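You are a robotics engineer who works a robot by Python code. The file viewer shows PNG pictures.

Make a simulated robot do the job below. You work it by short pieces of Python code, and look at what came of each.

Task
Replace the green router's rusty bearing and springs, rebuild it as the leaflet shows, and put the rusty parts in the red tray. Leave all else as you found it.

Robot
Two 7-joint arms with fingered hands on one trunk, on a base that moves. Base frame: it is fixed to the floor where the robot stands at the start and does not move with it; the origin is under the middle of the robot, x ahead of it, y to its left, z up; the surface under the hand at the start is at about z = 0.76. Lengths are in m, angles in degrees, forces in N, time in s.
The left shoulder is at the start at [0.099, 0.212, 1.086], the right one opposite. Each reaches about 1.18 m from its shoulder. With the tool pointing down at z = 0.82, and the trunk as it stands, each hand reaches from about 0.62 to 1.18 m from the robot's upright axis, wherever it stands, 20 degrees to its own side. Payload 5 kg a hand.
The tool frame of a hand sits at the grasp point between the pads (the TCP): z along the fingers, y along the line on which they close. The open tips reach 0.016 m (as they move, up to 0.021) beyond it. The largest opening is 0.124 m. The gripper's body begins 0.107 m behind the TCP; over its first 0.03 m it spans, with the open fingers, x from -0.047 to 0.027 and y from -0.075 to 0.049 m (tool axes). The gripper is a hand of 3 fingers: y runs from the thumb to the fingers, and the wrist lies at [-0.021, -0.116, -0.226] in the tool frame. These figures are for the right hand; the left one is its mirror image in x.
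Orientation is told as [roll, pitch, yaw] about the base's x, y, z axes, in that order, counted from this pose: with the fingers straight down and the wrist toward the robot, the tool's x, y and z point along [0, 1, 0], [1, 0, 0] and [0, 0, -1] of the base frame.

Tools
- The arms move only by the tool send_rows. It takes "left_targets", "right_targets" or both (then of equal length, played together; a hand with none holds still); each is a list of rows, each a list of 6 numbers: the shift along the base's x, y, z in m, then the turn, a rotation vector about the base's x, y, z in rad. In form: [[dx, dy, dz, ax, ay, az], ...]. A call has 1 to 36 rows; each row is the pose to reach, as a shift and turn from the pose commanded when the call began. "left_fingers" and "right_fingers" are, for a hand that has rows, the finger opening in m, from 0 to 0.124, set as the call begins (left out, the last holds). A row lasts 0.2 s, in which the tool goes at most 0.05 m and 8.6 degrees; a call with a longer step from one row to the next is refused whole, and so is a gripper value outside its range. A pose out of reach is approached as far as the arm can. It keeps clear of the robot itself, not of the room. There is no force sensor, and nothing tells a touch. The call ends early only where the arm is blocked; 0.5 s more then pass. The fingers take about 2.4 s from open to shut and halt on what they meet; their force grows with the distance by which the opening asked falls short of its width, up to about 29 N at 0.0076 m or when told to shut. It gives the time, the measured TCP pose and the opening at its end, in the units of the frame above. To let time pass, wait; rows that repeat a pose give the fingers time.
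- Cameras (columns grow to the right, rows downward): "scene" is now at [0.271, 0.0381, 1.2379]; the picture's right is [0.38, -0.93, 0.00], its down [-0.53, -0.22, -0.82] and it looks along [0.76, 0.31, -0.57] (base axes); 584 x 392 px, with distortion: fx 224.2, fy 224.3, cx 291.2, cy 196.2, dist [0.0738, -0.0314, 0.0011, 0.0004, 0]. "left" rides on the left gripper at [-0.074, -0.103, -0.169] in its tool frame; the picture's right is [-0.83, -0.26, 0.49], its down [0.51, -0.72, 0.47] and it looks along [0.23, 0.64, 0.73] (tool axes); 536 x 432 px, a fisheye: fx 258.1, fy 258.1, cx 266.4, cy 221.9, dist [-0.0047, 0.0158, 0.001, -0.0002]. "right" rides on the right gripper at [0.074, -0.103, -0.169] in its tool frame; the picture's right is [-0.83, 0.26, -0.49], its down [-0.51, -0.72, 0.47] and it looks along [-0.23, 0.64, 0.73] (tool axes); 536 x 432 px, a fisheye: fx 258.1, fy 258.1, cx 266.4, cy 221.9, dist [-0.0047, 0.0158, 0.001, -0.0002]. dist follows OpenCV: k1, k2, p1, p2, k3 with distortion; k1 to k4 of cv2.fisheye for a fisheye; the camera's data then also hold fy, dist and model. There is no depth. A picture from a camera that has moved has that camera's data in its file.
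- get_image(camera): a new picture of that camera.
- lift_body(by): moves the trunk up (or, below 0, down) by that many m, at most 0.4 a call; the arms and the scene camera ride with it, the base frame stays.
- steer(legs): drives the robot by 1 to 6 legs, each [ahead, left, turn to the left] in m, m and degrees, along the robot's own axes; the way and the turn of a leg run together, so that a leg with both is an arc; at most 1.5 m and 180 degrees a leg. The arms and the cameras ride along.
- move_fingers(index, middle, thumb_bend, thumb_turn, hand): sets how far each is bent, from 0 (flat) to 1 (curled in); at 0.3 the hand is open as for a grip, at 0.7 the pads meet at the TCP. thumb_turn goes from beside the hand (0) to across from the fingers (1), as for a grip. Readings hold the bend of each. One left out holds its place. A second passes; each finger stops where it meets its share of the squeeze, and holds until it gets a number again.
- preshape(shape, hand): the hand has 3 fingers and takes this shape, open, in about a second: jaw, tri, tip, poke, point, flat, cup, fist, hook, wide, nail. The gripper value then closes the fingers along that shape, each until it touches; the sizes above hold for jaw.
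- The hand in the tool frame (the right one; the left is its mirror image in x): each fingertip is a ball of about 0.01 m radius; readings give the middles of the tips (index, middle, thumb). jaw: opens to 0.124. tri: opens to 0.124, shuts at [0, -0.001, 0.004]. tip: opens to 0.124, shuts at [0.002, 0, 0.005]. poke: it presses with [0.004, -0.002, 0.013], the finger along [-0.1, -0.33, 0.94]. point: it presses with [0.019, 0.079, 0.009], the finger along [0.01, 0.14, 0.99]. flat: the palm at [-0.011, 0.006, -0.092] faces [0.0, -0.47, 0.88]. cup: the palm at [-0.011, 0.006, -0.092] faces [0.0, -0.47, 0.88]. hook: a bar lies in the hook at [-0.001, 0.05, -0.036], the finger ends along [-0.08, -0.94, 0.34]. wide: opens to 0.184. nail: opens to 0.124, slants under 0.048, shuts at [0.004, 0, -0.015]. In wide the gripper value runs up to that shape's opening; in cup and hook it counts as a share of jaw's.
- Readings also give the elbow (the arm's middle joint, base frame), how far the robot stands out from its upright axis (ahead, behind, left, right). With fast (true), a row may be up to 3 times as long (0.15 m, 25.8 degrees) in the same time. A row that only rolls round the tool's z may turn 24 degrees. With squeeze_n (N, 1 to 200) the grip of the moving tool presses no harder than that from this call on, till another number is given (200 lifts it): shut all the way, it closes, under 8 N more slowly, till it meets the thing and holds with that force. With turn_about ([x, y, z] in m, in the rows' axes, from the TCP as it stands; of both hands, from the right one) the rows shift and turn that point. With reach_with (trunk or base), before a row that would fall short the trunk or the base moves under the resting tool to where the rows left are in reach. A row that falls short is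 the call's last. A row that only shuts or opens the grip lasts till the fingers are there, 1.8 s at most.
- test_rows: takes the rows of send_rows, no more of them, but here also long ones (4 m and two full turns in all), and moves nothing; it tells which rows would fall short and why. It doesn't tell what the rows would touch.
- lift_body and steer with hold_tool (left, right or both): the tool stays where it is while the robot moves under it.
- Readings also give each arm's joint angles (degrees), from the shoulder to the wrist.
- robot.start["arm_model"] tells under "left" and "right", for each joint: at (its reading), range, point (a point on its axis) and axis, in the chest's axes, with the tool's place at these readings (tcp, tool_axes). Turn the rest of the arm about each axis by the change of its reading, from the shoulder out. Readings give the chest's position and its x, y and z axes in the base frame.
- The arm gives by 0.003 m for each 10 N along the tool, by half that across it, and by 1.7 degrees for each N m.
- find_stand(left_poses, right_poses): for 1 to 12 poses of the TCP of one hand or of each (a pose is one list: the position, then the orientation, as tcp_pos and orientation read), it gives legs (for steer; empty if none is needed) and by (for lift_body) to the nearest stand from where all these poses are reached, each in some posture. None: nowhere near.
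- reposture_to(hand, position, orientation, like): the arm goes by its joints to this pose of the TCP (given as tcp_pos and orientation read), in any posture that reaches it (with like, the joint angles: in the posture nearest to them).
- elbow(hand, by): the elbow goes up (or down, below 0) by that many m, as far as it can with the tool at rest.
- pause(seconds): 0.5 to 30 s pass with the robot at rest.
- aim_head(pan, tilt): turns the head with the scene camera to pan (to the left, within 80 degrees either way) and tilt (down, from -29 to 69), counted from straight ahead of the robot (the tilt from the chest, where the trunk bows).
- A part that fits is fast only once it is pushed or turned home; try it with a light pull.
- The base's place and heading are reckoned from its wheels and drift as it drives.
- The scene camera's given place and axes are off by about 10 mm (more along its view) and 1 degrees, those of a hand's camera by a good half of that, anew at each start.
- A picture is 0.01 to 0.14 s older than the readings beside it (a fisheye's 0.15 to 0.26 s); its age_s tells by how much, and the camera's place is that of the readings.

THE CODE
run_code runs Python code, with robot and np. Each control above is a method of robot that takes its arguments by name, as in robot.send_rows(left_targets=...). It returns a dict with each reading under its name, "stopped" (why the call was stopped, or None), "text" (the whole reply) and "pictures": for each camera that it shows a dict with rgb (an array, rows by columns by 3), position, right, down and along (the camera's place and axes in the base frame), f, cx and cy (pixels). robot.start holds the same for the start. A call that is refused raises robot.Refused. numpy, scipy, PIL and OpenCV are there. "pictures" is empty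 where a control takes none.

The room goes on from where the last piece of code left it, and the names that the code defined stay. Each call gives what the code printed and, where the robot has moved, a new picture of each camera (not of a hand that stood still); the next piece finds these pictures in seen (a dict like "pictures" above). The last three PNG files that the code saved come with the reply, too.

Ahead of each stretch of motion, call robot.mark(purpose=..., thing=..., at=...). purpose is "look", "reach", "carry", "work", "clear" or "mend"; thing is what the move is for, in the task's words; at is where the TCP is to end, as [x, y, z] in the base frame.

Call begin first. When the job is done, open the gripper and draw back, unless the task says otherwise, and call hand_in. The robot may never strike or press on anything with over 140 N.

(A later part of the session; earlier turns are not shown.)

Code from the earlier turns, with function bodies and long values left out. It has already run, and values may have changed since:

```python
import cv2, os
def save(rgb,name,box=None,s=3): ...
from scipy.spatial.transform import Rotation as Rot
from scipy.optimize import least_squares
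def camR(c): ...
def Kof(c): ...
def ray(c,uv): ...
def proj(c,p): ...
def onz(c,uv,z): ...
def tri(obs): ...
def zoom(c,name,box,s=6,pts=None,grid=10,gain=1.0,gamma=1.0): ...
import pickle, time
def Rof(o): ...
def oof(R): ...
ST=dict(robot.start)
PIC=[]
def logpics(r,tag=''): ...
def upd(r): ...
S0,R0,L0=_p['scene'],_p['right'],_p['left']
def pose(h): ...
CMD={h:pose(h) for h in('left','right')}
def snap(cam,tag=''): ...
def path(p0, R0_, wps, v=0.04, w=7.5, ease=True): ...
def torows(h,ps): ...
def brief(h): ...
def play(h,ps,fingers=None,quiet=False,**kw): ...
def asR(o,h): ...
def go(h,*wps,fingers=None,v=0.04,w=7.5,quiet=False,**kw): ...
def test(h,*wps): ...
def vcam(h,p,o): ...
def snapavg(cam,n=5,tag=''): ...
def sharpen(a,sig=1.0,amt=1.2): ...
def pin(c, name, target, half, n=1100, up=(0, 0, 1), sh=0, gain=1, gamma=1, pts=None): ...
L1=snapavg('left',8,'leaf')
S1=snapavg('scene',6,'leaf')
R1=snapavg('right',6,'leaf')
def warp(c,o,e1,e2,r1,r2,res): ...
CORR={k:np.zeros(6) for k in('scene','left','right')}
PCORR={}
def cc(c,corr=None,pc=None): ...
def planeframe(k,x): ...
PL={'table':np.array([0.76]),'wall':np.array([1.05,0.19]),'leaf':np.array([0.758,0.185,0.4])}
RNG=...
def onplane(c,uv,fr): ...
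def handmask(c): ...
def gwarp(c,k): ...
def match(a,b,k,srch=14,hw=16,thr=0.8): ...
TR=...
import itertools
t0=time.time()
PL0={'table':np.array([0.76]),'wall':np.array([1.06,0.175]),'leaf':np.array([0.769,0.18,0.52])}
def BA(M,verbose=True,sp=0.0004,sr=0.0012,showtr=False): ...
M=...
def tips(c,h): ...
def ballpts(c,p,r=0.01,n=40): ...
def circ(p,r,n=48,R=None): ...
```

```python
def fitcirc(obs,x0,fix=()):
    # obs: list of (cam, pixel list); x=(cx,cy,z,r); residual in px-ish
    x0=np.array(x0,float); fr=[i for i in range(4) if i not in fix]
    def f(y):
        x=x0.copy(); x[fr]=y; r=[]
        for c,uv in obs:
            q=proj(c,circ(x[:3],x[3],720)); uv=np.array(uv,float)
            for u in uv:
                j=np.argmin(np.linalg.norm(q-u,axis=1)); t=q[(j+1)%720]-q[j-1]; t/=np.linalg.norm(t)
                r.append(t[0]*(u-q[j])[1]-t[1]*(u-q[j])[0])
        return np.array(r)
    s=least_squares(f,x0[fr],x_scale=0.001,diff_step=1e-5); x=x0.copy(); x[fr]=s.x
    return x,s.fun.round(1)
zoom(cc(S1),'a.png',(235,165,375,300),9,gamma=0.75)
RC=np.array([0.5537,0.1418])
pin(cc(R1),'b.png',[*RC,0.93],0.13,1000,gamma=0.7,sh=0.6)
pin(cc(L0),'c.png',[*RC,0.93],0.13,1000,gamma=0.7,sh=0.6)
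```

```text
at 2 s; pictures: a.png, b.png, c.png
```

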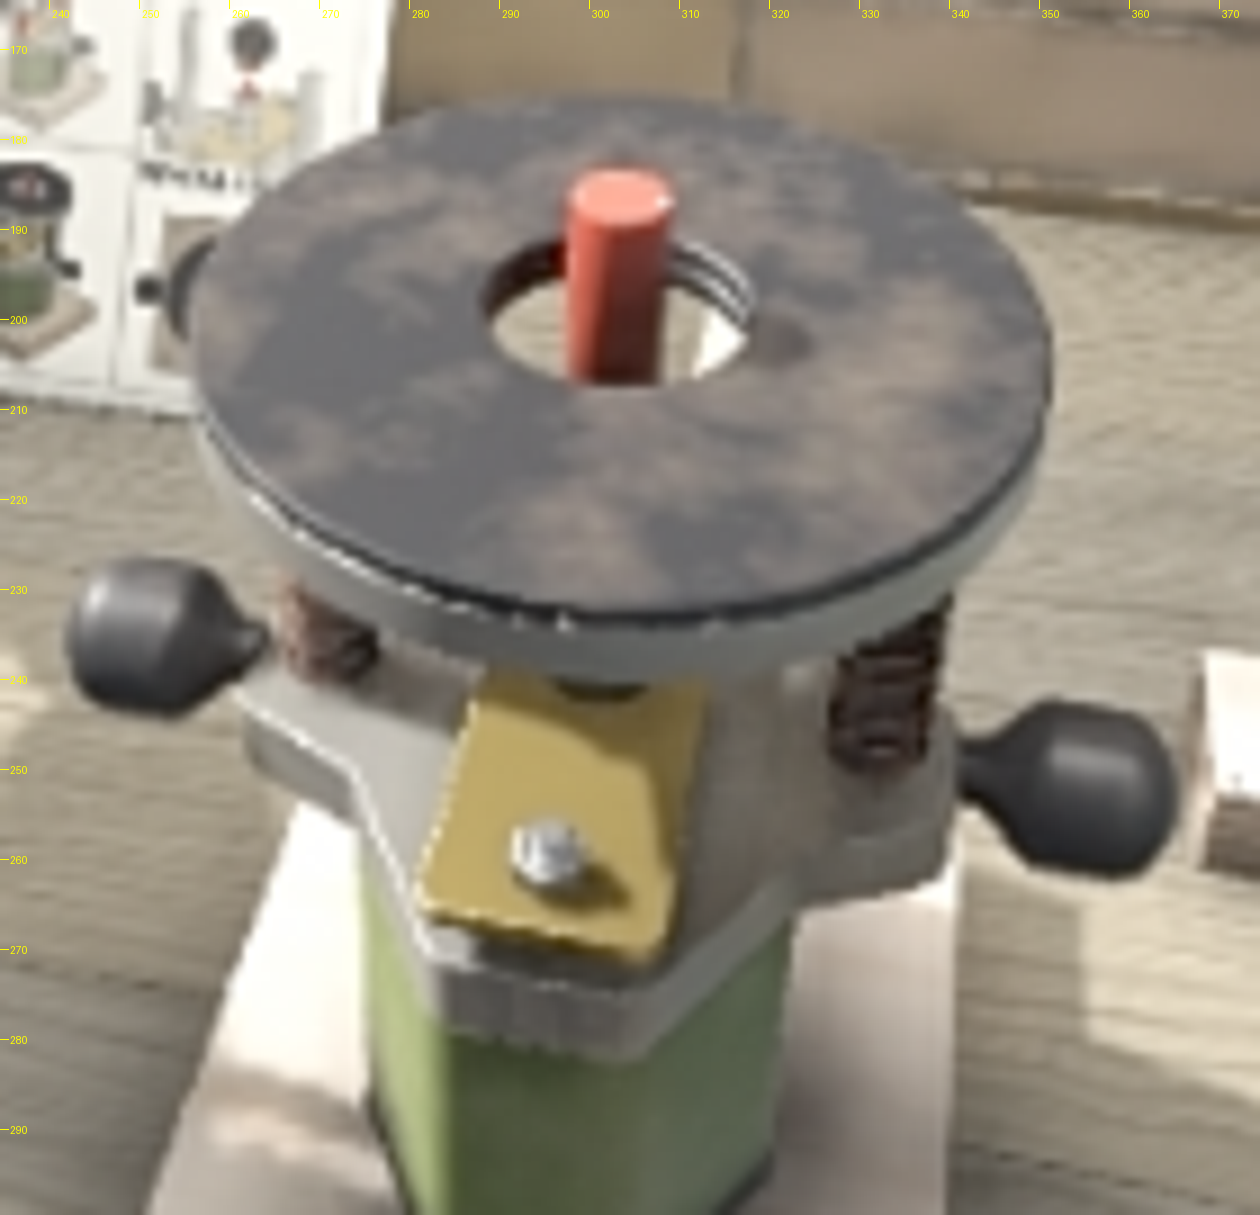

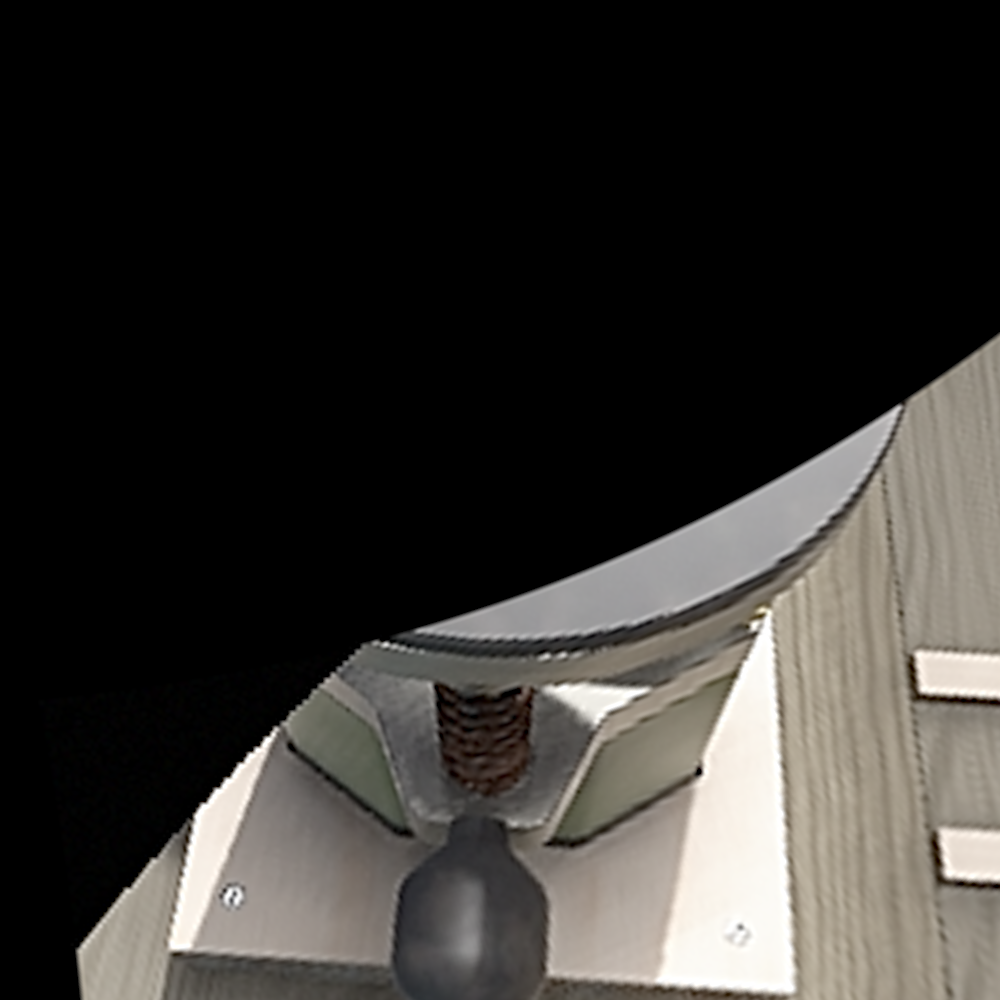

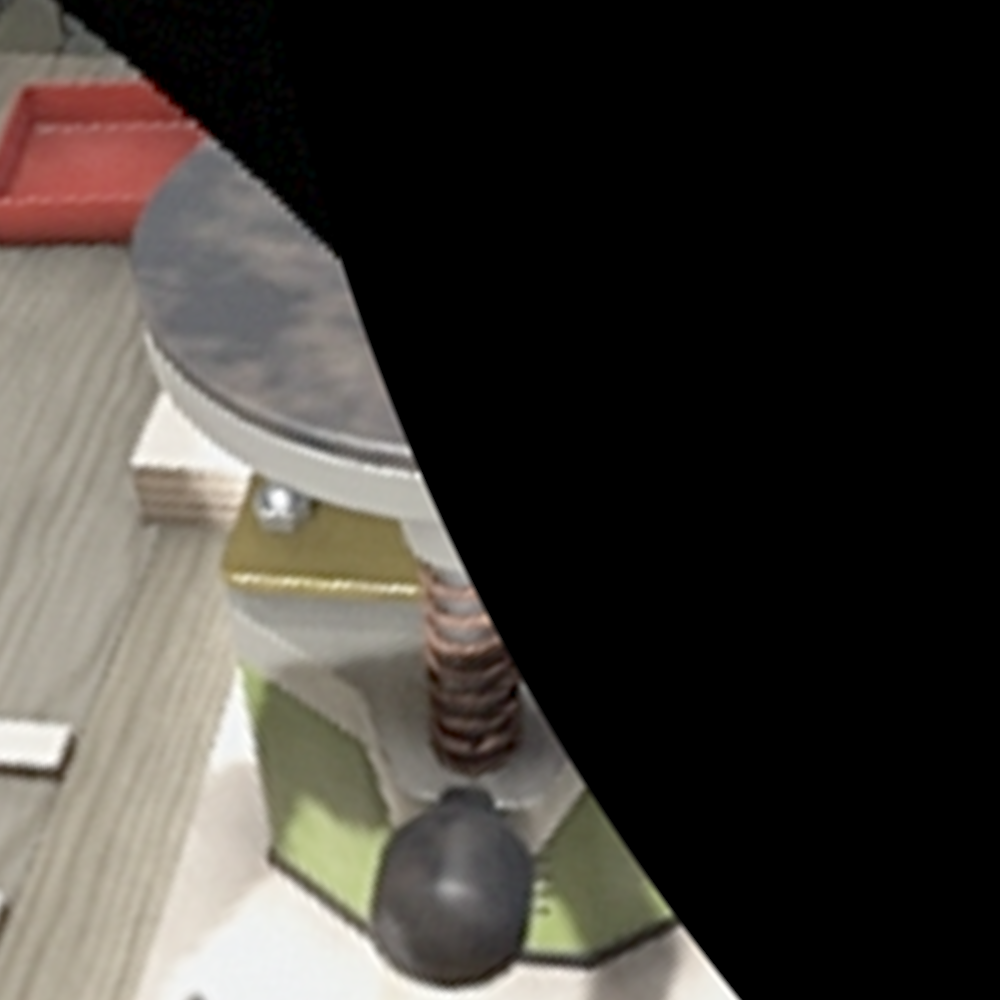

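```python
def zp(box,s,pts): return [((x/s+box[0]-0.5),(y/s+box[1]-0.5)) for x,y in pts]
def pinpx(c,target,half,n,pts,up=(0,0,1)):
    t=np.array(target,float); a=t-c['position']; a/=np.linalg.norm(a)
    r_=np.cross(a,up); r_/=np.linalg.norm(r_); d=np.cross(a,r_); q=np.array(pts,float).reshape(-1,2)/(n-1)*2*half-half
    return np.atleast_2d(proj(c,t+q[:,:1]*r_+q[:,1:]*d))
B=(235,165,375,300)
sp=zp(B,9,[(620,92),(400,135),(250,230),(189,345),(240,465),(400,570),(620,608),(850,570),(1010,455),(1051,340),(990,225),(850,132)])
lp=pinpx(cc(L0),[*RC,0.93],0.13,1000,[(200,148),(152,195),(132,260),(165,340),(250,412),(340,446),(405,459)])
rp=pinpx(cc(R1),[*RC,0.93],0.13,1000,[(430,634),(520,640),(650,618),(780,555),(865,470),(898,412)])
x,e=fitcirc([(cc(S1),sp),(cc(L0),lp),(cc(R1),rp)],[*RC,1.01,0.075]); print('sole',x,e)
print('hole',*fitcirc([(cc(S1),zp(B,9,[(478,310),(520,256),(560,238),(690,246),(755,310),(715,365),(620,386),(530,368)]))],[*x[:3],0.025],fix=(2,)))
def atxy(c,uv,xy):
    d=ray(c,uv); t=((np.array(xy)-c['position'][:2])@d[:2])/(d[:2]@d[:2]); return c['position']+t*d
print('bit top',atxy(cc(S1),zp(B,9,[(621,197)])[0],x[:2]), 'dia',103/9/224*np.linalg.norm(cc(S1)['position']-[*x[:2],1.03]))
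U=np.array([np.cos(np.radians(10.6)),np.sin(np.radians(10.6)),0]); V=np.array([-U[1],U[0],0])
def onU(c,uv,off=0):
    d=ray(c,uv); t=((np.r_[x[:2],0]+off*V-c['position'])@V)/(d@V); p=c['position']+t*d; return p,(p-np.r_[x[:2],0])@U
print('nut near',onU(cc(S1),zp(B,9,[(547,850)])[0]))
print('nut far',onU(cc(L0),pinpx(cc(L0),[*RC,0.93],0.13,1000,[(282,500)])[0]))
print('rim bottom',atxy(cc(S1),zp(B,9,[(620,687)])[0],x[:2]-x[3]*np.array([0.94,0.34])))
for h in('right','left'):
  for z in(1.1,0.93):
    for yaw in(-60,-30,10,40,70,100):
        r=robot.test_rows(**{h+'_targets':torows(h,[(np.array([*RC,1.12]),Rof([0,0,yaw])),(np.array([*RC,z]),Rof([0,0,yaw]))])}); print(h,z,yaw,r['text'].split('\n')[0][:230])
```

```text
sole [0.5548 0.1426 1.0119 0.0801] [ 0.6 -1.  -1.7 -0.2  0.   0.3  0.  -0.3 -0.5  1.   1.1  1.4  0.   0.4 -0.  -0.7  0.4  0.7  0.8  0.   0.2 -0.4 -0.7 -0.5  0.4]
hole [0.5562 0.142  1.0119 0.0257] [ 0.5 -0.4 -0.2 -0.1  0.4 -0.2 -0.4  0. ]
bit top [0.5551 0.1418 1.0373] dia 0.01915206190020988
nut near (array([0.4995, 0.1322, 0.9229]), np.float64(-0.05622718458202847))
nut far (array([0.6105, 0.153 , 0.9249]), np.float64(0.05670555595244298))
rim bottom [0.4803 0.1129 0.9943]
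right 1.1 -60 every row is in reach
right 1.1 -30 every row is in reach
right 1.1 10 every row is in reach
right 1.1 40 every row is in reach
right 1.1 70 every row is in reach
right 1.1 100 every row is in reach
right 0.93 -60 every row is in reach
right 0.93 -30 every row is in reach
right 0.93 10 every row is in reach
right 0.93 40 every row is in reach
right 0.93 70 every row is in reach
right 0.93 100 every row is in reach
left 1.1 -60 every row is in reach
left 1.1 -30 every row is in reach
left 1.1 10 every row is in reach
left 1.1 40 every row is in reach
left 1.1 70 every row is in reach
left 1.1 100 left hand would fall short: row 1, 2 (row 1: joint 2, 6 at its end (1 is at the shoulder); short by 0.02 m and 3.0 degrees; the last pose is in reach with the trunk moved by 0.15 m; with reach_with the robot looks for a place from
left 0.93 -60 every row is in reach
left 0.93 -30 every row is in reach
left 0.93 10 left hand would fall short: row 2 (row 2: joint 4 at its end (1 is at the shoulder); short by 0.013 m and 0.0 degrees; the last pose is in reach with the trunk moved by -0.1 m; with reach_with the robot looks for a place from whic
left 0.93 40 every row is in reach
left 0.93 70 every row is in reach
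left 0.93 100 left hand would fall short: row 1, 2 (row 1: joint 2, 6 at its end (1 is at the shoulder); short by 0.02 m and 3.0 degrees; another posture of the arm reaches the last pose; with reach_with the robot looks for a place from which t
at 2 s; pictures: scene
```

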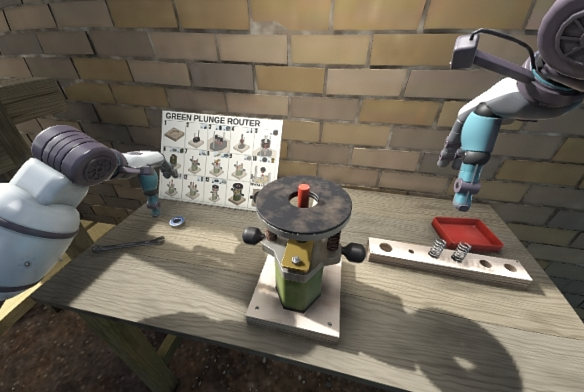

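```python
RC=np.array([0.555,0.1423]); C3=np.r_[RC,0]
def rp_(u,v,z): return C3+u*U+v*V+np.array([0,0,z])
def uvz(p): p=np.array(p); return np.array([(p-C3)@U,(p-C3)@V,p[2]])
def play2(pl,pr,lf=None,rf=None,**kw):
    n=max(len(pl),len(pr)); pl=pl+[pl[-1]]*(n-len(pl)); pr=pr+[pr[-1]]*(n-len(pr)); assert n<=36
    a=dict(left_targets=torows('left',pl),right_targets=torows('right',pr))
    if lf is not None: a['left_fingers']=lf
    if rf is not None: a['right_fingers']=rf
    r=upd(robot.send_rows(**a,**kw))
    if r['stopped']: print(r['text']); CMD['left']=pose('left'); CMD['right']=pose('right')
    else: CMD['left']=pl[-1]; CMD['right']=pr[-1]
    brief('left'); brief('right'); return r
def mk(h,*wps,v=0.04,w=7.5): return path(*CMD[h],[(p,asR(o,h)) for p,o in wps],v,w)
OBS=([0.655,0.375,0.915],[0,-25,-45])
c=vcam('left',*OBS); print(c['position'],proj(c,[rp_(0,0,0.92),rp_(0,0,1.1),rp_(-0.08,0,1.0),rp_(0.08,0,1.0),rp_(-0.06,0,.92)]))
test('left',([0.62,0.50,0.92],[0,-20,-5]),OBS)
# rests
c=cc(R1); zoom(c,'a.png',(35,115,175,255),8)
for h in ('right',):
    test(h,([0.62,0.02,1.11],[0,0,10.6]),(rp_(0,0,1.11),[0,0,10.6]),(rp_(0,0,0.99),[0,0,10.6]),([0.88,0.19,1.1],[0,0,10.6]),([0.88,0.19,0.78],[0,0,10.6]))
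```

```text
[0.4857 0.4399 1.0234] [[429.0853 111.9339]
 [349.4104 -32.8803]
 [466.9081  20.7786]
 [338.1785  75.4042]
 [476.5277  97.1767]]
every row is in reach
left fingertips at the last pose, as now bent (base frame): [[0.695, 0.323, 0.941], [0.714, 0.34, 0.94], [0.609, 0.422, 0.882]]
every row is in reach
right fingertips at the last pose, as now bent (base frame): [[0.947, 0.213, 0.775], [0.953, 0.188, 0.774], [0.808, 0.178, 0.777]]
at 2 s; pictures: scene, a.png
```

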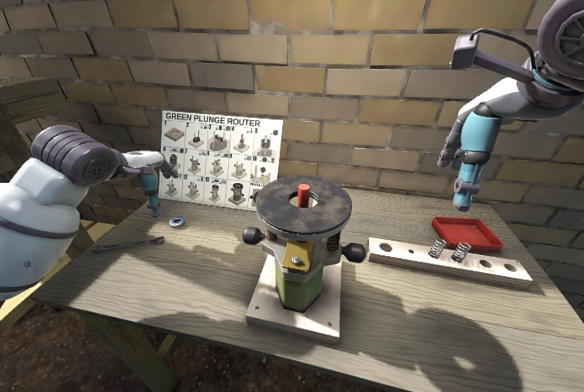

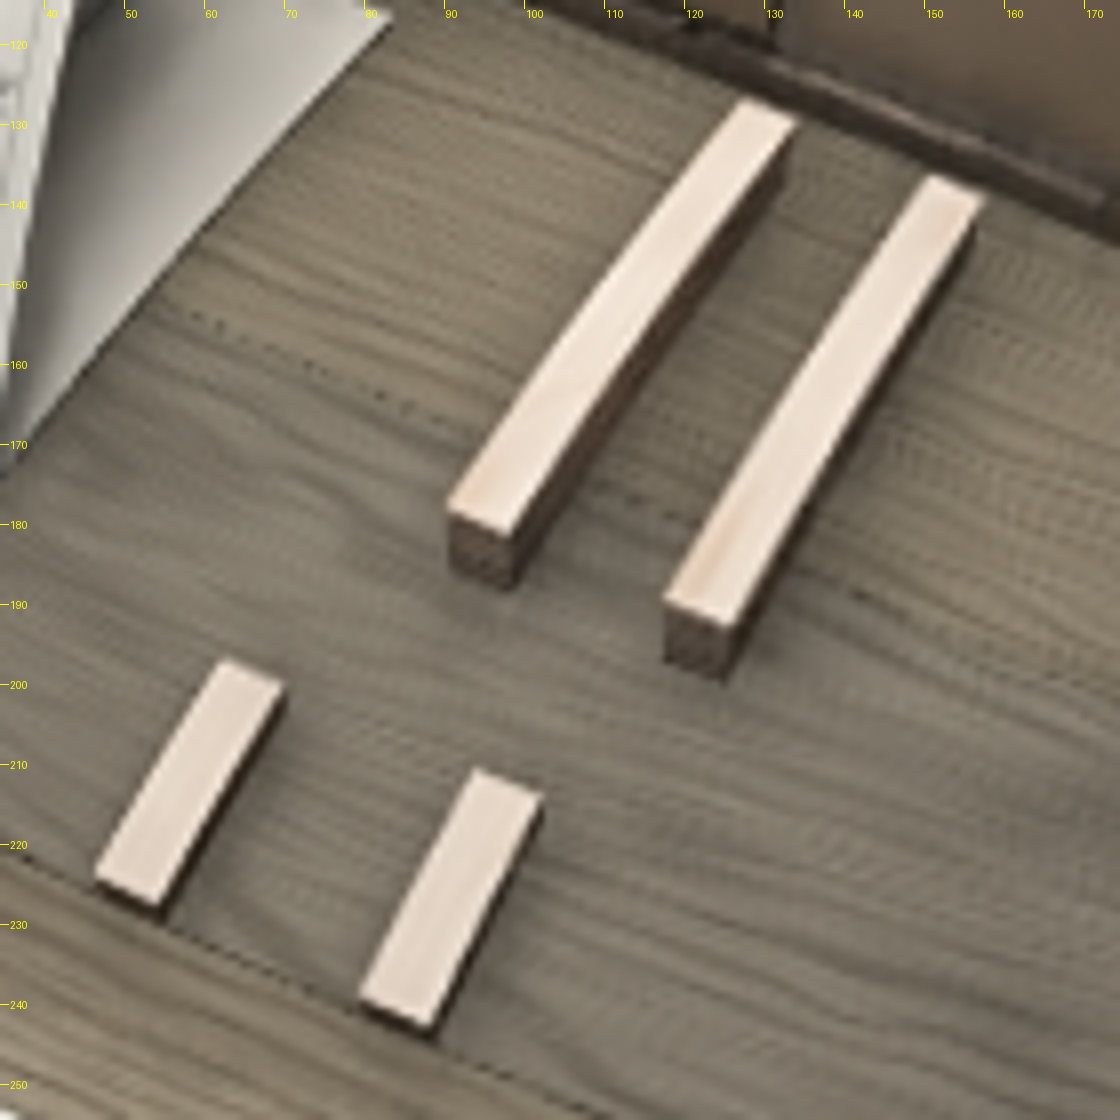

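```python
OBS=([0.665,0.385,0.945],[0,-35,-48])
c=vcam('left',*OBS); print(c['position'],proj(c,[rp_(0,0,0.92),rp_(0,0,1.1),rp_(-0.08,0,1.0),rp_(0.08,0,1.0),rp_(-0.06,0,.92)]))
r=test('left',([0.625,0.50,0.93],[0,-24,-8]),OBS)
if 'every row' in r['text']:
    robot.mark(purpose='reach',thing='router base',at=rp_(0,0,1.075).tolist())
    play2(mk('left',([0.625,0.50,0.93],[0,-24,-8]),OBS), mk('right',([0.63,0.0,1.09],[0,0,5]),(rp_(0,0,1.075),[0,0,10.6]),v=0.03))
    upd(robot.preshape(shape='wide',hand='right')); print(ST['text'])
    L2=snapavg('left',5); R2=snapavg('right',5); S2=snapavg('scene',5)
    zoom(L2,'a.png',(280,0,536,260),5,grid=20)
```

```text
[0.4884 0.4708 1.023 ] [[443.238  143.3857]
 [368.6507  13.4906]
 [472.1323  57.0992]
 [360.4219 112.5555]
 [485.1066 126.3643]]
every row is in reach
left fingertips at the last pose, as now bent (base frame): [[0.699, 0.335, 0.982], [0.718, 0.351, 0.982], [0.626, 0.429, 0.901]]
left [0.6636, 0.3859, 0.9436] [0.2, -35.1, -48.0] w 0.1236 q [43.9, 50.9, 20.7, 114.6, 99.6, -67.2, -32.4] elb [0.172, 0.5921, 0.802] t 4.7  
right [0.5536, 0.1429, 1.0745] [0.1, 0.0, 10.6] w 0.1236 q [143.0, 17.9, -76.0, 121.7, 76.7, -99.8, 91.2] elb [0.5427, -0.3253, 1.2329] t 4.7  
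clock: 5.5
left_tcp_pos: [0.6638, 0.3859, 0.9435]
left_orientation: [0.1, -35.1, -47.9]
left_gripper_width: 0.1236
left_shape: jaw
left_bend: [0.3, 0.3, 0.3, 0.97]
left_fingertips: [[-0.009, 0.0708, 0.0038], [0.0154, 0.0718, 0.005], [-0.0003, -0.0726, 0.0014]]
left_joint angles: [43.9, 50.9, 20.7, 114.7, 99.6, -67.2, -32.3]
left_elbow: [0.172, 0.5921, 0.802]
right_tcp_pos: [0.5539, 0.1427, 1.0744]
right_orientation: [0.1, 0.0, 10.6]
right_gripper_width: 0.1834
right_shape: wide
right_bend: [0.15, 0.17, 0.0, 1.0]
right_fingertips: [[0.0095, 0.0999, -0.0179], [-0.0157, 0.1016, -0.018], [-0.001, -0.1016, -0.0177]]
right_joint angles: [143.0, 18.0, -76.0, 121.7, 76.7, -99.8, 91.2]
right_elbow: [0.5408, -0.3274, 1.2295]
trunk travel left (down, up): [-0.275, 0.288]
robot x, y, heading: [0.0006, 0.0024, -0.1]
stands out: [0.733, 0.297, 0.699, 0.406]
chest position: [0.083, -0.0005, 1.0984]
chest axes: [[0.8074, 0.0, -0.59], [0.0, 1.0, 0.0], [0.59, 0.0, 0.8074]]
head pan, tilt: [22.3, 34.8]
at 6 s; pictures: scene, right, left, a.png
```

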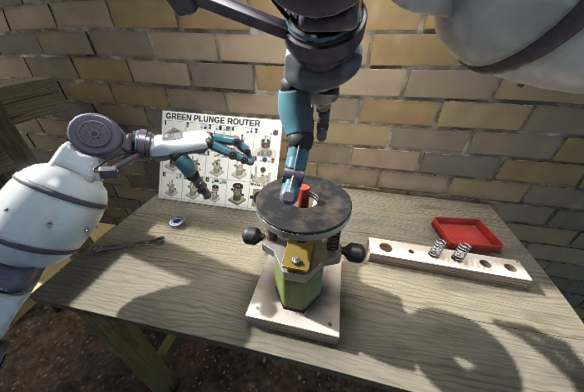

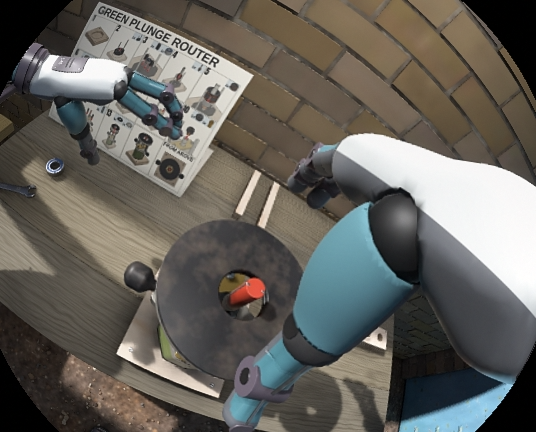

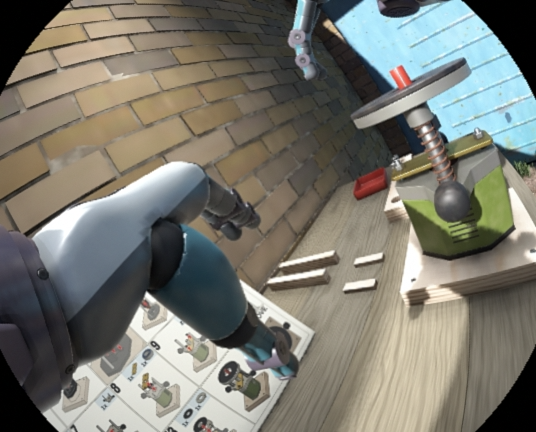

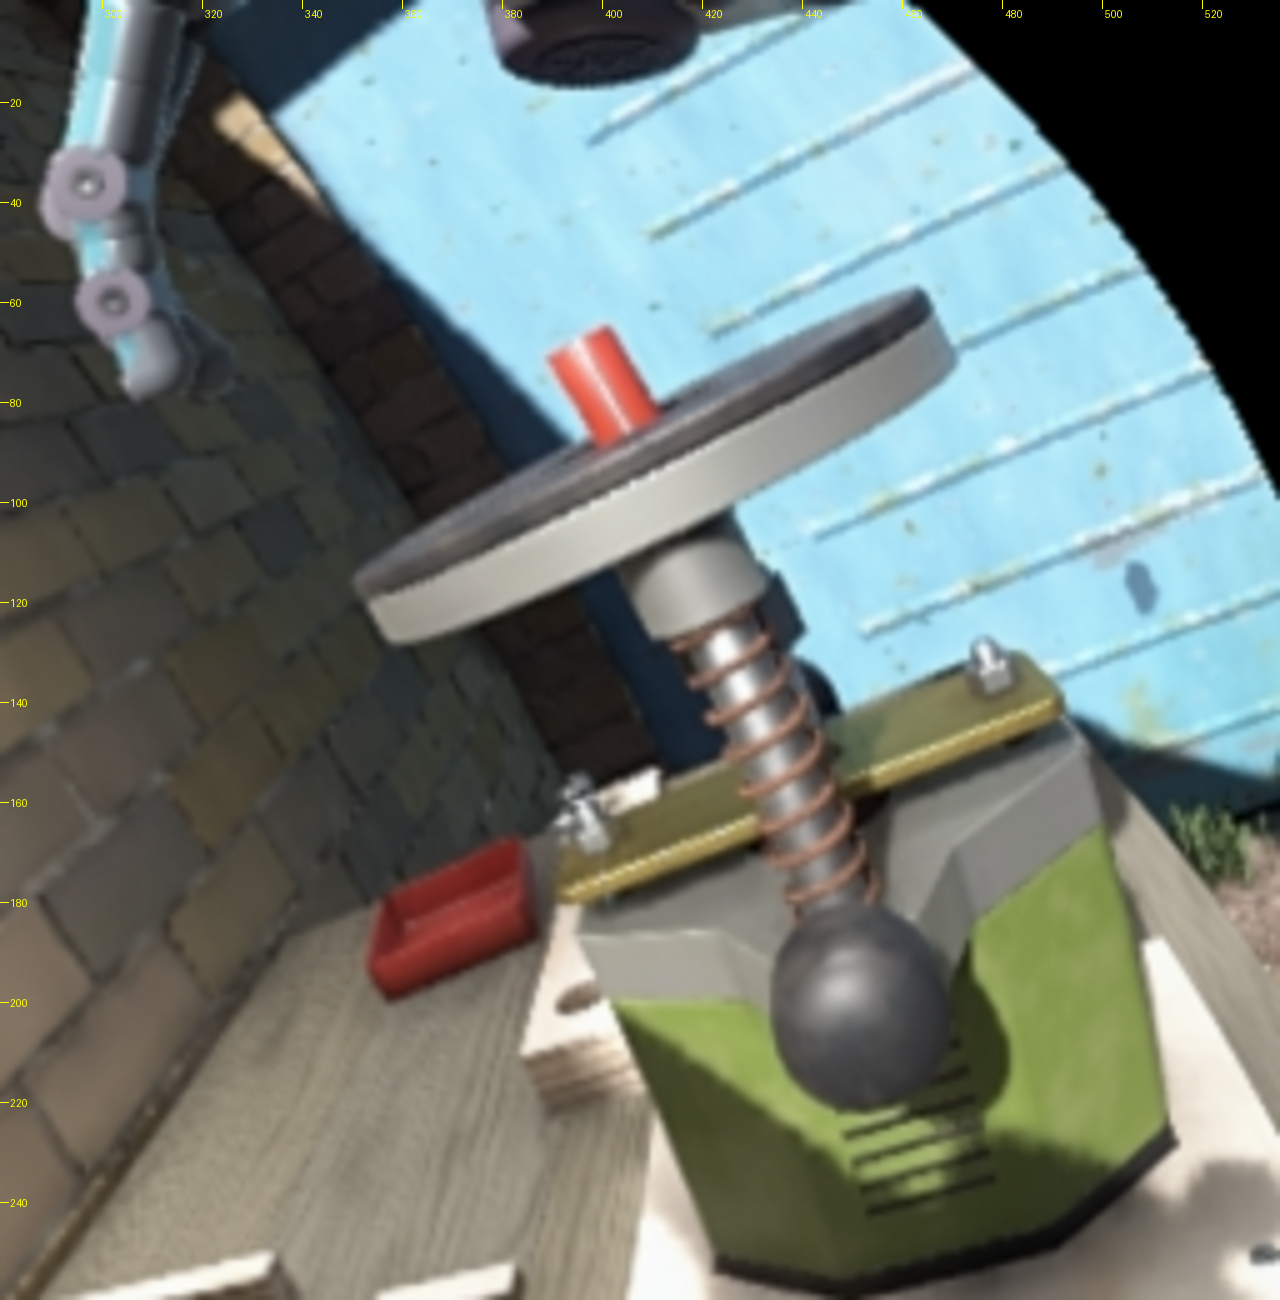

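```python
def addM(new,others,srch=8):
    global M
    M=[m for m in M if new['id'] not in m[:2]]
    for o in others:
        if o['id']==new['id']: continue
        for k in PL:
            m=match(o,new,k,srch=srch)
            if m: M.append(m)
addM(L2,[S1,R1,L0,L1]); addM(R2,[S1,R1,L0,L1,L2])
BA(M)
addM(L2,[S1,R1,L0,L1],4); addM(R2,[S1,R1,L0,L1,L2],4)
BA(M)
pin(cc(L2),'a.png',rp_(0,0,0.975),0.11,1320,sh=0.6)
pin(cc(R2),'b.png',rp_(0,0,1.0),0.11,1320,sh=0.6,gamma=0.8)
```

```text
(6, 7, 'table', 5, 0.17) (6, 7, 'wall', 21, 0.31) (6, 7, 'leaf', 13, 0.1) (6, 2, 'wall', 21, 0.24) (6, 2, 'leaf', 56, 0.1) (6, 5, 'table', 5, 0.17) (6, 5, 'wall', 17, 0.32) (6, 5, 'leaf', 104, 0.13) (7, 2, 'table', 4, 0.24) (7, 2, 'wall', 14, 0.53) (7, 2, 'leaf', 16, 0.1) (7, 5, 'leaf', 16, 0.08) (2, 5, 'wall', 6, 0.3) (2, 5, 'leaf', 65, 0.09) (6, 8, 'wall', 18, 0.81) (6, 8, 'leaf', 19, 0.09) (7, 8, 'wall', 19, 0.54) (2, 8, 'table', 17, 0.85) (2, 8, 'wall', 5, 0.09) (2, 8, 'leaf', 6, 0.07) (5, 8, 'leaf', 16, 0.09) (6, 9, 'table', 16, 0.29) (6, 9, 'wall', 25, 0.74) (6, 9, 'leaf', 52, 0.11) (7, 9, 'table', 7, 0.29) (7, 9, 'wall', 7, 0.39) (7, 9, 'leaf', 9, 0.07) (2, 9, 'table', 8, 2.09) (2, 9, 'wall', 10, 0.32) (2, 9, 'leaf', 38, 0.08) (5, 9, 'table', 5, 2.23) (5, 9, 'leaf', 58, 0.12) (8, 9, 'wall', 10, 0.45) 
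scene [-0.53 -0.2  -0.49] [-4.6  3.9 -6.7] sd [0.1  0.11 0.09] [1.2 1.7 1.2]
left [ 0.41 -0.31 -0.31] [ 2.  -7.1 -8.5] sd [0.08 0.08 0.07] [1.1 0.9 0.7]
right [-0.09 -0.34  0.33] [ 3.7  1.2 18.3] sd [0.09 0.09 0.09] [1.  1.3 1. ]
{'table': array([0.7599]), 'wall': array([1.0566, 0.1861]), 'leaf': array([0.7666, 0.1869, 0.5302])}
(6, 7, 'table', 5, 0.16) (6, 7, 'wall', 21, 0.31) (6, 7, 'leaf', 13, 0.1) (6, 2, 'wall', 21, 0.24) (6, 2, 'leaf', 56, 0.09) (6, 5, 'table', 5, 0.1) (6, 5, 'wall', 17, 0.34) (6, 5, 'leaf', 104, 0.13) (7, 2, 'table', 4, 0.25) (7, 2, 'wall', 14, 0.52) (7, 2, 'leaf', 16, 0.1) (7, 5, 'leaf', 16, 0.09) (2, 5, 'wall', 6, 0.3) (2, 5, 'leaf', 65, 0.09) (6, 8, 'wall', 17, 0.67) (6, 8, 'leaf', 19, 0.08) (7, 8, 'wall', 18, 0.53) (2, 8, 'table', 15, 0.87) (2, 8, 'wall', 5, 0.14) (2, 8, 'leaf', 6, 0.08) (5, 8, 'leaf', 16, 0.11) (6, 9, 'table', 14, 0.32) (6, 9, 'wall', 15, 0.27) (6, 9, 'leaf', 56, 0.11) (7, 9, 'table', 6, 0.27) (7, 9, 'wall', 6, 0.41) (7, 9, 'leaf', 12, 0.09) (2, 9, 'wall', 12, 0.33) (2, 9, 'leaf', 42, 0.08) (5, 9, 'leaf', 65, 0.11) (8, 9, 'wall', 8, 0.44) 
scene [-0.51 -0.2  -0.49] [-4.8  4.1 -6.6] sd [0.1  0.11 0.09] [1.2 1.7 1.2]
left [ 0.41 -0.32 -0.3 ] [ 2.  -7.2 -8.5] sd [0.08 0.08 0.07] [1.1 0.9 0.7]
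right [-0.09 -0.33  0.34] [ 3.5  1.  18.2] sd [0.09 0.09 0.09] [1.  1.3 1. ]
{'table': array([0.7599]), 'wall': array([1.0567, 0.1866]), 'leaf': array([0.7664, 0.1871, 0.53  ])}
at 6 s; pictures: a.png, b.png
```

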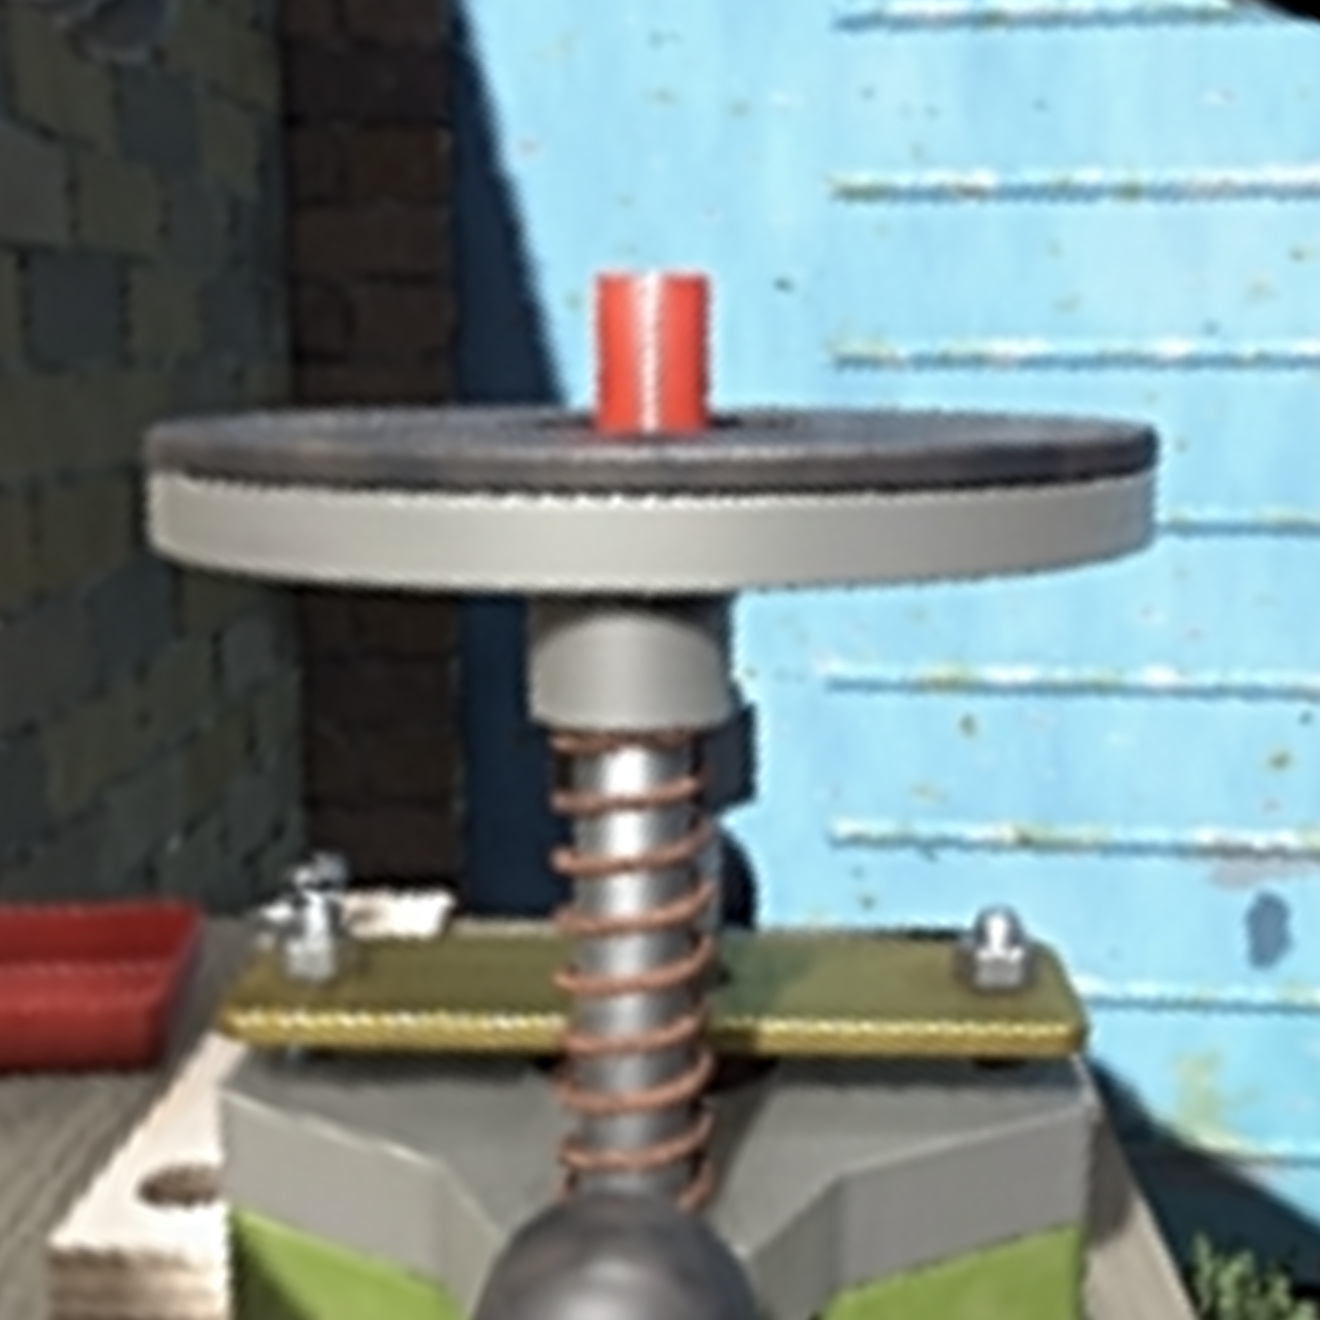

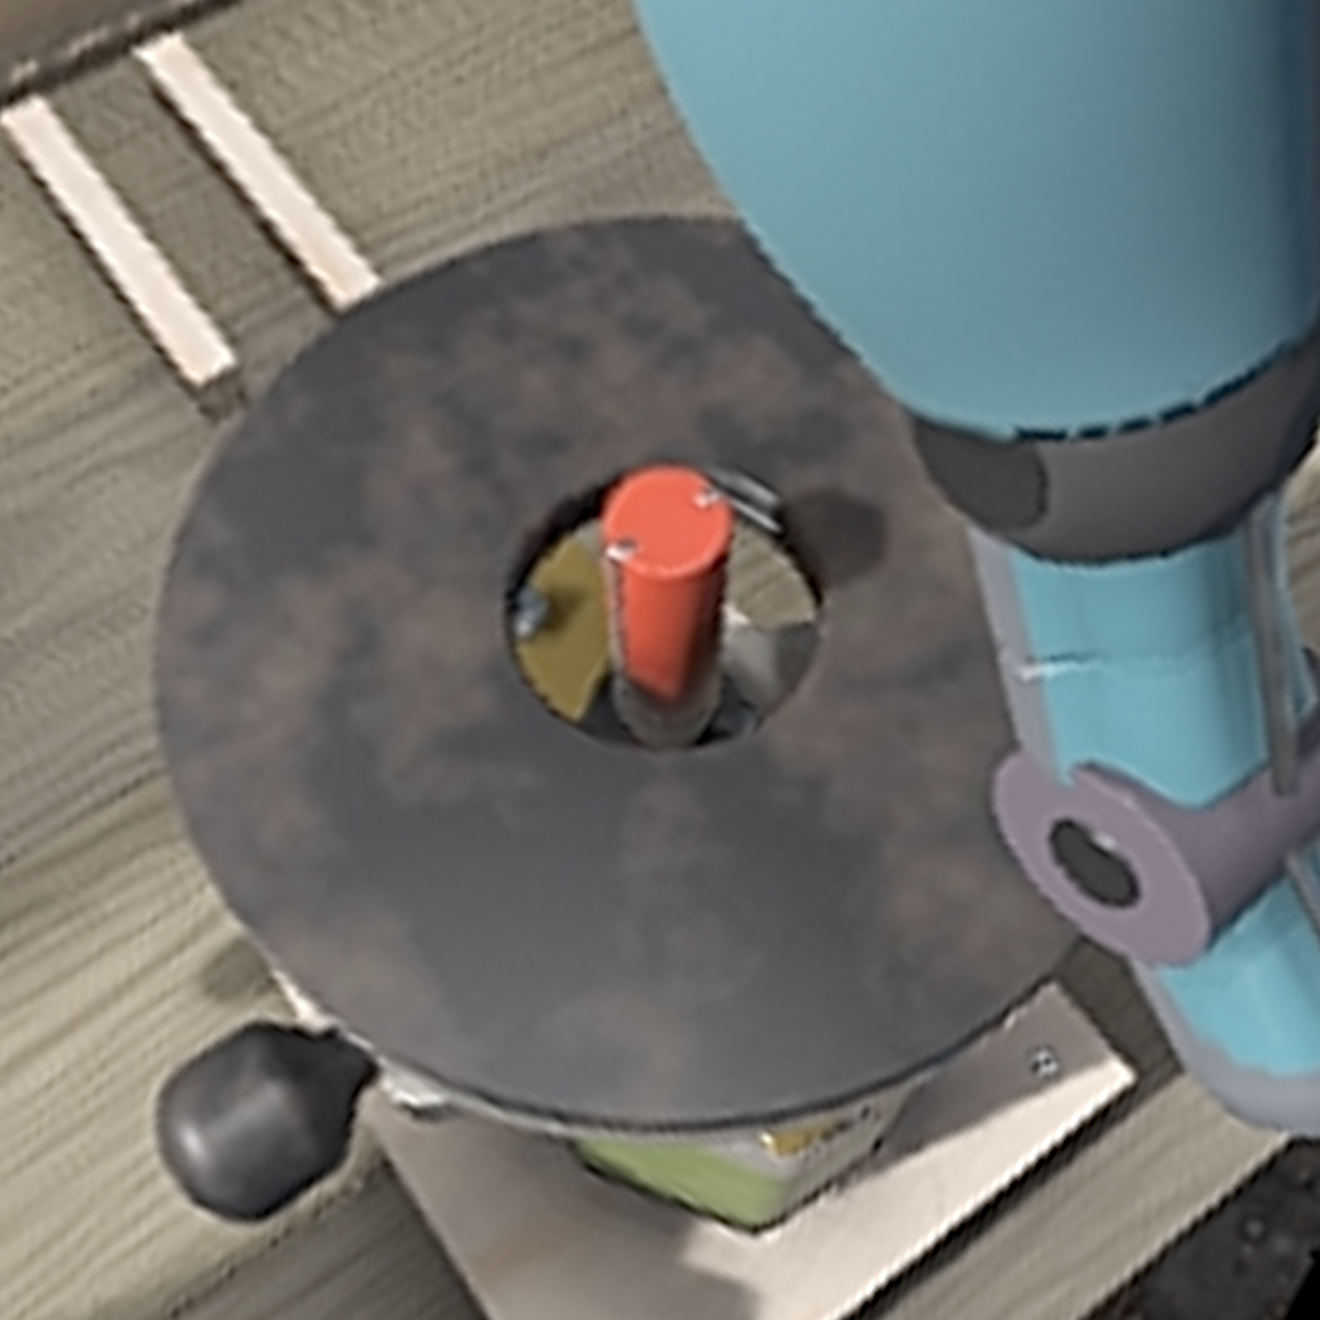

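```python
l2=lambda p: pinpx(cc(L2),rp_(0,0,0.975),0.11,1320,p)
r2=lambda p: pinpx(cc(R2),rp_(0,0,1.0),0.11,1320,p)
rp2=r2([(650,215),(480,250),(300,355),(195,490),(155,690),(200,870),(330,1020),(480,1095),(650,1117),(850,1085),(1040,970)])
lp2=l2([(300,412),(900,412),(400,447),(650,453),(900,448)])
x,e=fitcirc([(cc(S1),sp),(cc(L0),lp),(cc(R1),rp),(cc(R2),rp2),(cc(L2),lp2)],[*RC,1.01,0.08]); print('sole',x,e)
print('bit',tri([(cc(S1),zp(B,9,[(621,197)])[0]),(cc(L2),l2([(653,274)])[0]),(cc(R2),r2([(668,521)])[0])]))
for n,p in dict(sole_bot=(650,495),base_bot=(650,590)).items(): print(n,atxy(cc(L2),l2([p])[0],RC+0.08*V[:2]))
def onV(c,uv,off=0):
    d=ray(c,uv); t=((C3+off*V-c['position'])@V)/(d@V); return uvz(c['position']+t*d)
for n,p,o in (('sleeveL',(532,715),.056),('sleeveR',(733,715),.056),('colL',(574,770),.056),('colR',(692,770),.056),('sprL',(553,800),.056),('sprR',(712,820),.056),('rimL',(146,470),-0.0),('rimR',(1157,470),0),
   ('nutN top',(1000,905),0),('nutN L',(968,962),0),('nutN R',(1033,962),0),('nutN bot',(1000,990),0.004),('plate near R top',(1085,1012),0.022),('plate near L top',(220,1005),.022),('plate bot',(900,1055),.022),('plate top',(900,1018),.022)):
    print(n,onV(cc(L2),l2([p])[0],o))
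Bz=(35,115,175,255)
LR=onz(cc(R1),zp(Bz,8,[(742,97),(797,122),(510,533),(447,507),(932,175),(985,198),(727,626),(664,597)]),0.783); print(LR, [uvz(p) for p in LR])
print(onz(cc(R2),r2([(0,118),(40,97),(237,360),(198,383),(132,52),(175,32)]),0.783))
print(tri([(cc(R1),zp(Bz,8,[(447,507)])[0]),(cc(R2),r2([(198,383)])[0])]))
SR=onz(cc(R1),zp(Bz,8,[(224,657),(285,682),(155,907),(95,875),(477,768),(543,797),(425,1026),(360,994)]),0.766); print(SR,np.array([uvz(p) for p in SR]))
```

```text
sole [0.5572 0.1411 1.0137 0.0801] [ 0.4 -1.2 -1.9 -0.3  0.2  0.8  0.5  0.2 -0.3  1.   1.   1.2 -0.4 -0.  -0.4 -0.8  0.5  0.9  1.2  0.4  0.4 -0.3 -0.8 -0.8 -0.   1.   0.1  0.   0.3 -0.1  0.7
  0.7  0.1 -1.  -0.9 -0.2  0.4 -0.1 -0.6 -0.2 -0.4]
bit (array([0.557 , 0.1398, 1.0386]), [[0.1, 0.0], [-0.4, -0.1], [-0.3, 0.4]])
sole_bot [0.5377 0.2203 1.0086]
base_bot [0.5377 0.2203 0.9966]
sleeveL [0.0152 0.056  0.9759]
sleeveR [-0.013   0.056   0.9762]
colL [0.0093 0.056  0.9681]
colR [-0.0073  0.056   0.9683]
sprL [0.0123 0.056  0.9638]
sprR [-0.0101  0.056   0.9611]
rimL [ 0.0855 -0.      1.0063]
rimR [-0.081  -0.      1.0068]
nutN top [-0.0575  0.      0.9335]
nutN L [-0.0524  0.      0.9235]
nutN R [-0.0633  0.      0.9236]
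nutN bot [-0.0574  0.004   0.9199]
plate near R top [-0.0686  0.022   0.9224]
plate near L top [0.0702 0.022  0.9213]
plate bot [-0.0396  0.022   0.9148]
plate top [-0.0395  0.022   0.9209]
[[0.9788 0.2304 0.783 ]
 [0.9812 0.212  0.783 ]
 [0.8247 0.1825 0.783 ]
 [0.8212 0.1998 0.783 ]
 [0.99   0.1699 0.783 ]
 [0.9927 0.1532 0.783 ]
 [0.835  0.1245 0.783 ]
 [0.8326 0.1414 0.783 ]] [array([0.4328, 0.0086, 0.783 ]), array([ 0.4318, -0.0099,  0.783 ]), array([ 0.2725, -0.0101,  0.783 ]), array([0.2723, 0.0075, 0.783 ]), array([ 0.4326, -0.0529,  0.783 ]), array([ 0.4322, -0.0698,  0.783 ]), array([ 0.272, -0.069,  0.783]), array([ 0.2727, -0.052 ,  0.783 ])]
[[0.9764 0.2294 0.783 ]
 [0.9807 0.2123 0.783 ]
 [0.825  0.1824 0.783 ]
 [0.8212 0.1981 0.783 ]
 [0.9892 0.1724 0.783 ]
 [0.9926 0.1534 0.783 ]]
(array([0.8191, 0.198 , 0.7861]), [[-0.1, 0.2], [0.1, -0.1]])
[[0.7656 0.2261 0.766 ]
 [0.7693 0.2092 0.766 ]
 [0.7085 0.1977 0.766 ]
 [0.706  0.2146 0.766 ]
 [0.7787 0.1567 0.766 ]
 [0.7817 0.1393 0.766 ]
 [0.7219 0.1291 0.766 ]
 [0.7195 0.1456 0.766 ]] [[ 0.2224  0.0436  0.766 ]
 [ 0.2229  0.0263  0.766 ]
 [ 0.161   0.0262  0.766 ]
 [ 0.1618  0.0433  0.766 ]
 [ 0.2225 -0.027   0.766 ]
 [ 0.2223 -0.0446  0.766 ]
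 [ 0.1616 -0.0437  0.766 ]
 [ 0.1623 -0.027   0.766 ]]
at 6 s; pictures: none, as the robot has not moved
```

```python
RC=np.array([0.557,0.1405]); C3=np.r_[RC,0]
def sync(h): CMD[h]=pose(h)
sync('right')
robot.mark(purpose='reach',thing='router base',at=rp_(0,0.002,0.995).tolist())
go('right',(rp_(0,0.002,0.995),[0,0,10.6]),v=0.03)
L3=snapavg('left',3)
def ball3(c,h): return np.vstack([ballpts(cc(c),p,n=24) for p in tips(c,h)])
pin(cc(L3),'a.png',rp_(0,0,1.0),0.13,1300,sh=0.6,pts=ball3(L3,'right'))
```

```text
right [0.5565, 0.1454, 0.9946] [0.1, 0.0, 10.6] w 0.1839 q [137.4, 18.1, -81.7, 125.3, 68.9, -97.3, 94.5] elb [0.5535, -0.3252, 1.1862] t 6.8
at 7 s; pictures: scene, right, a.png
```

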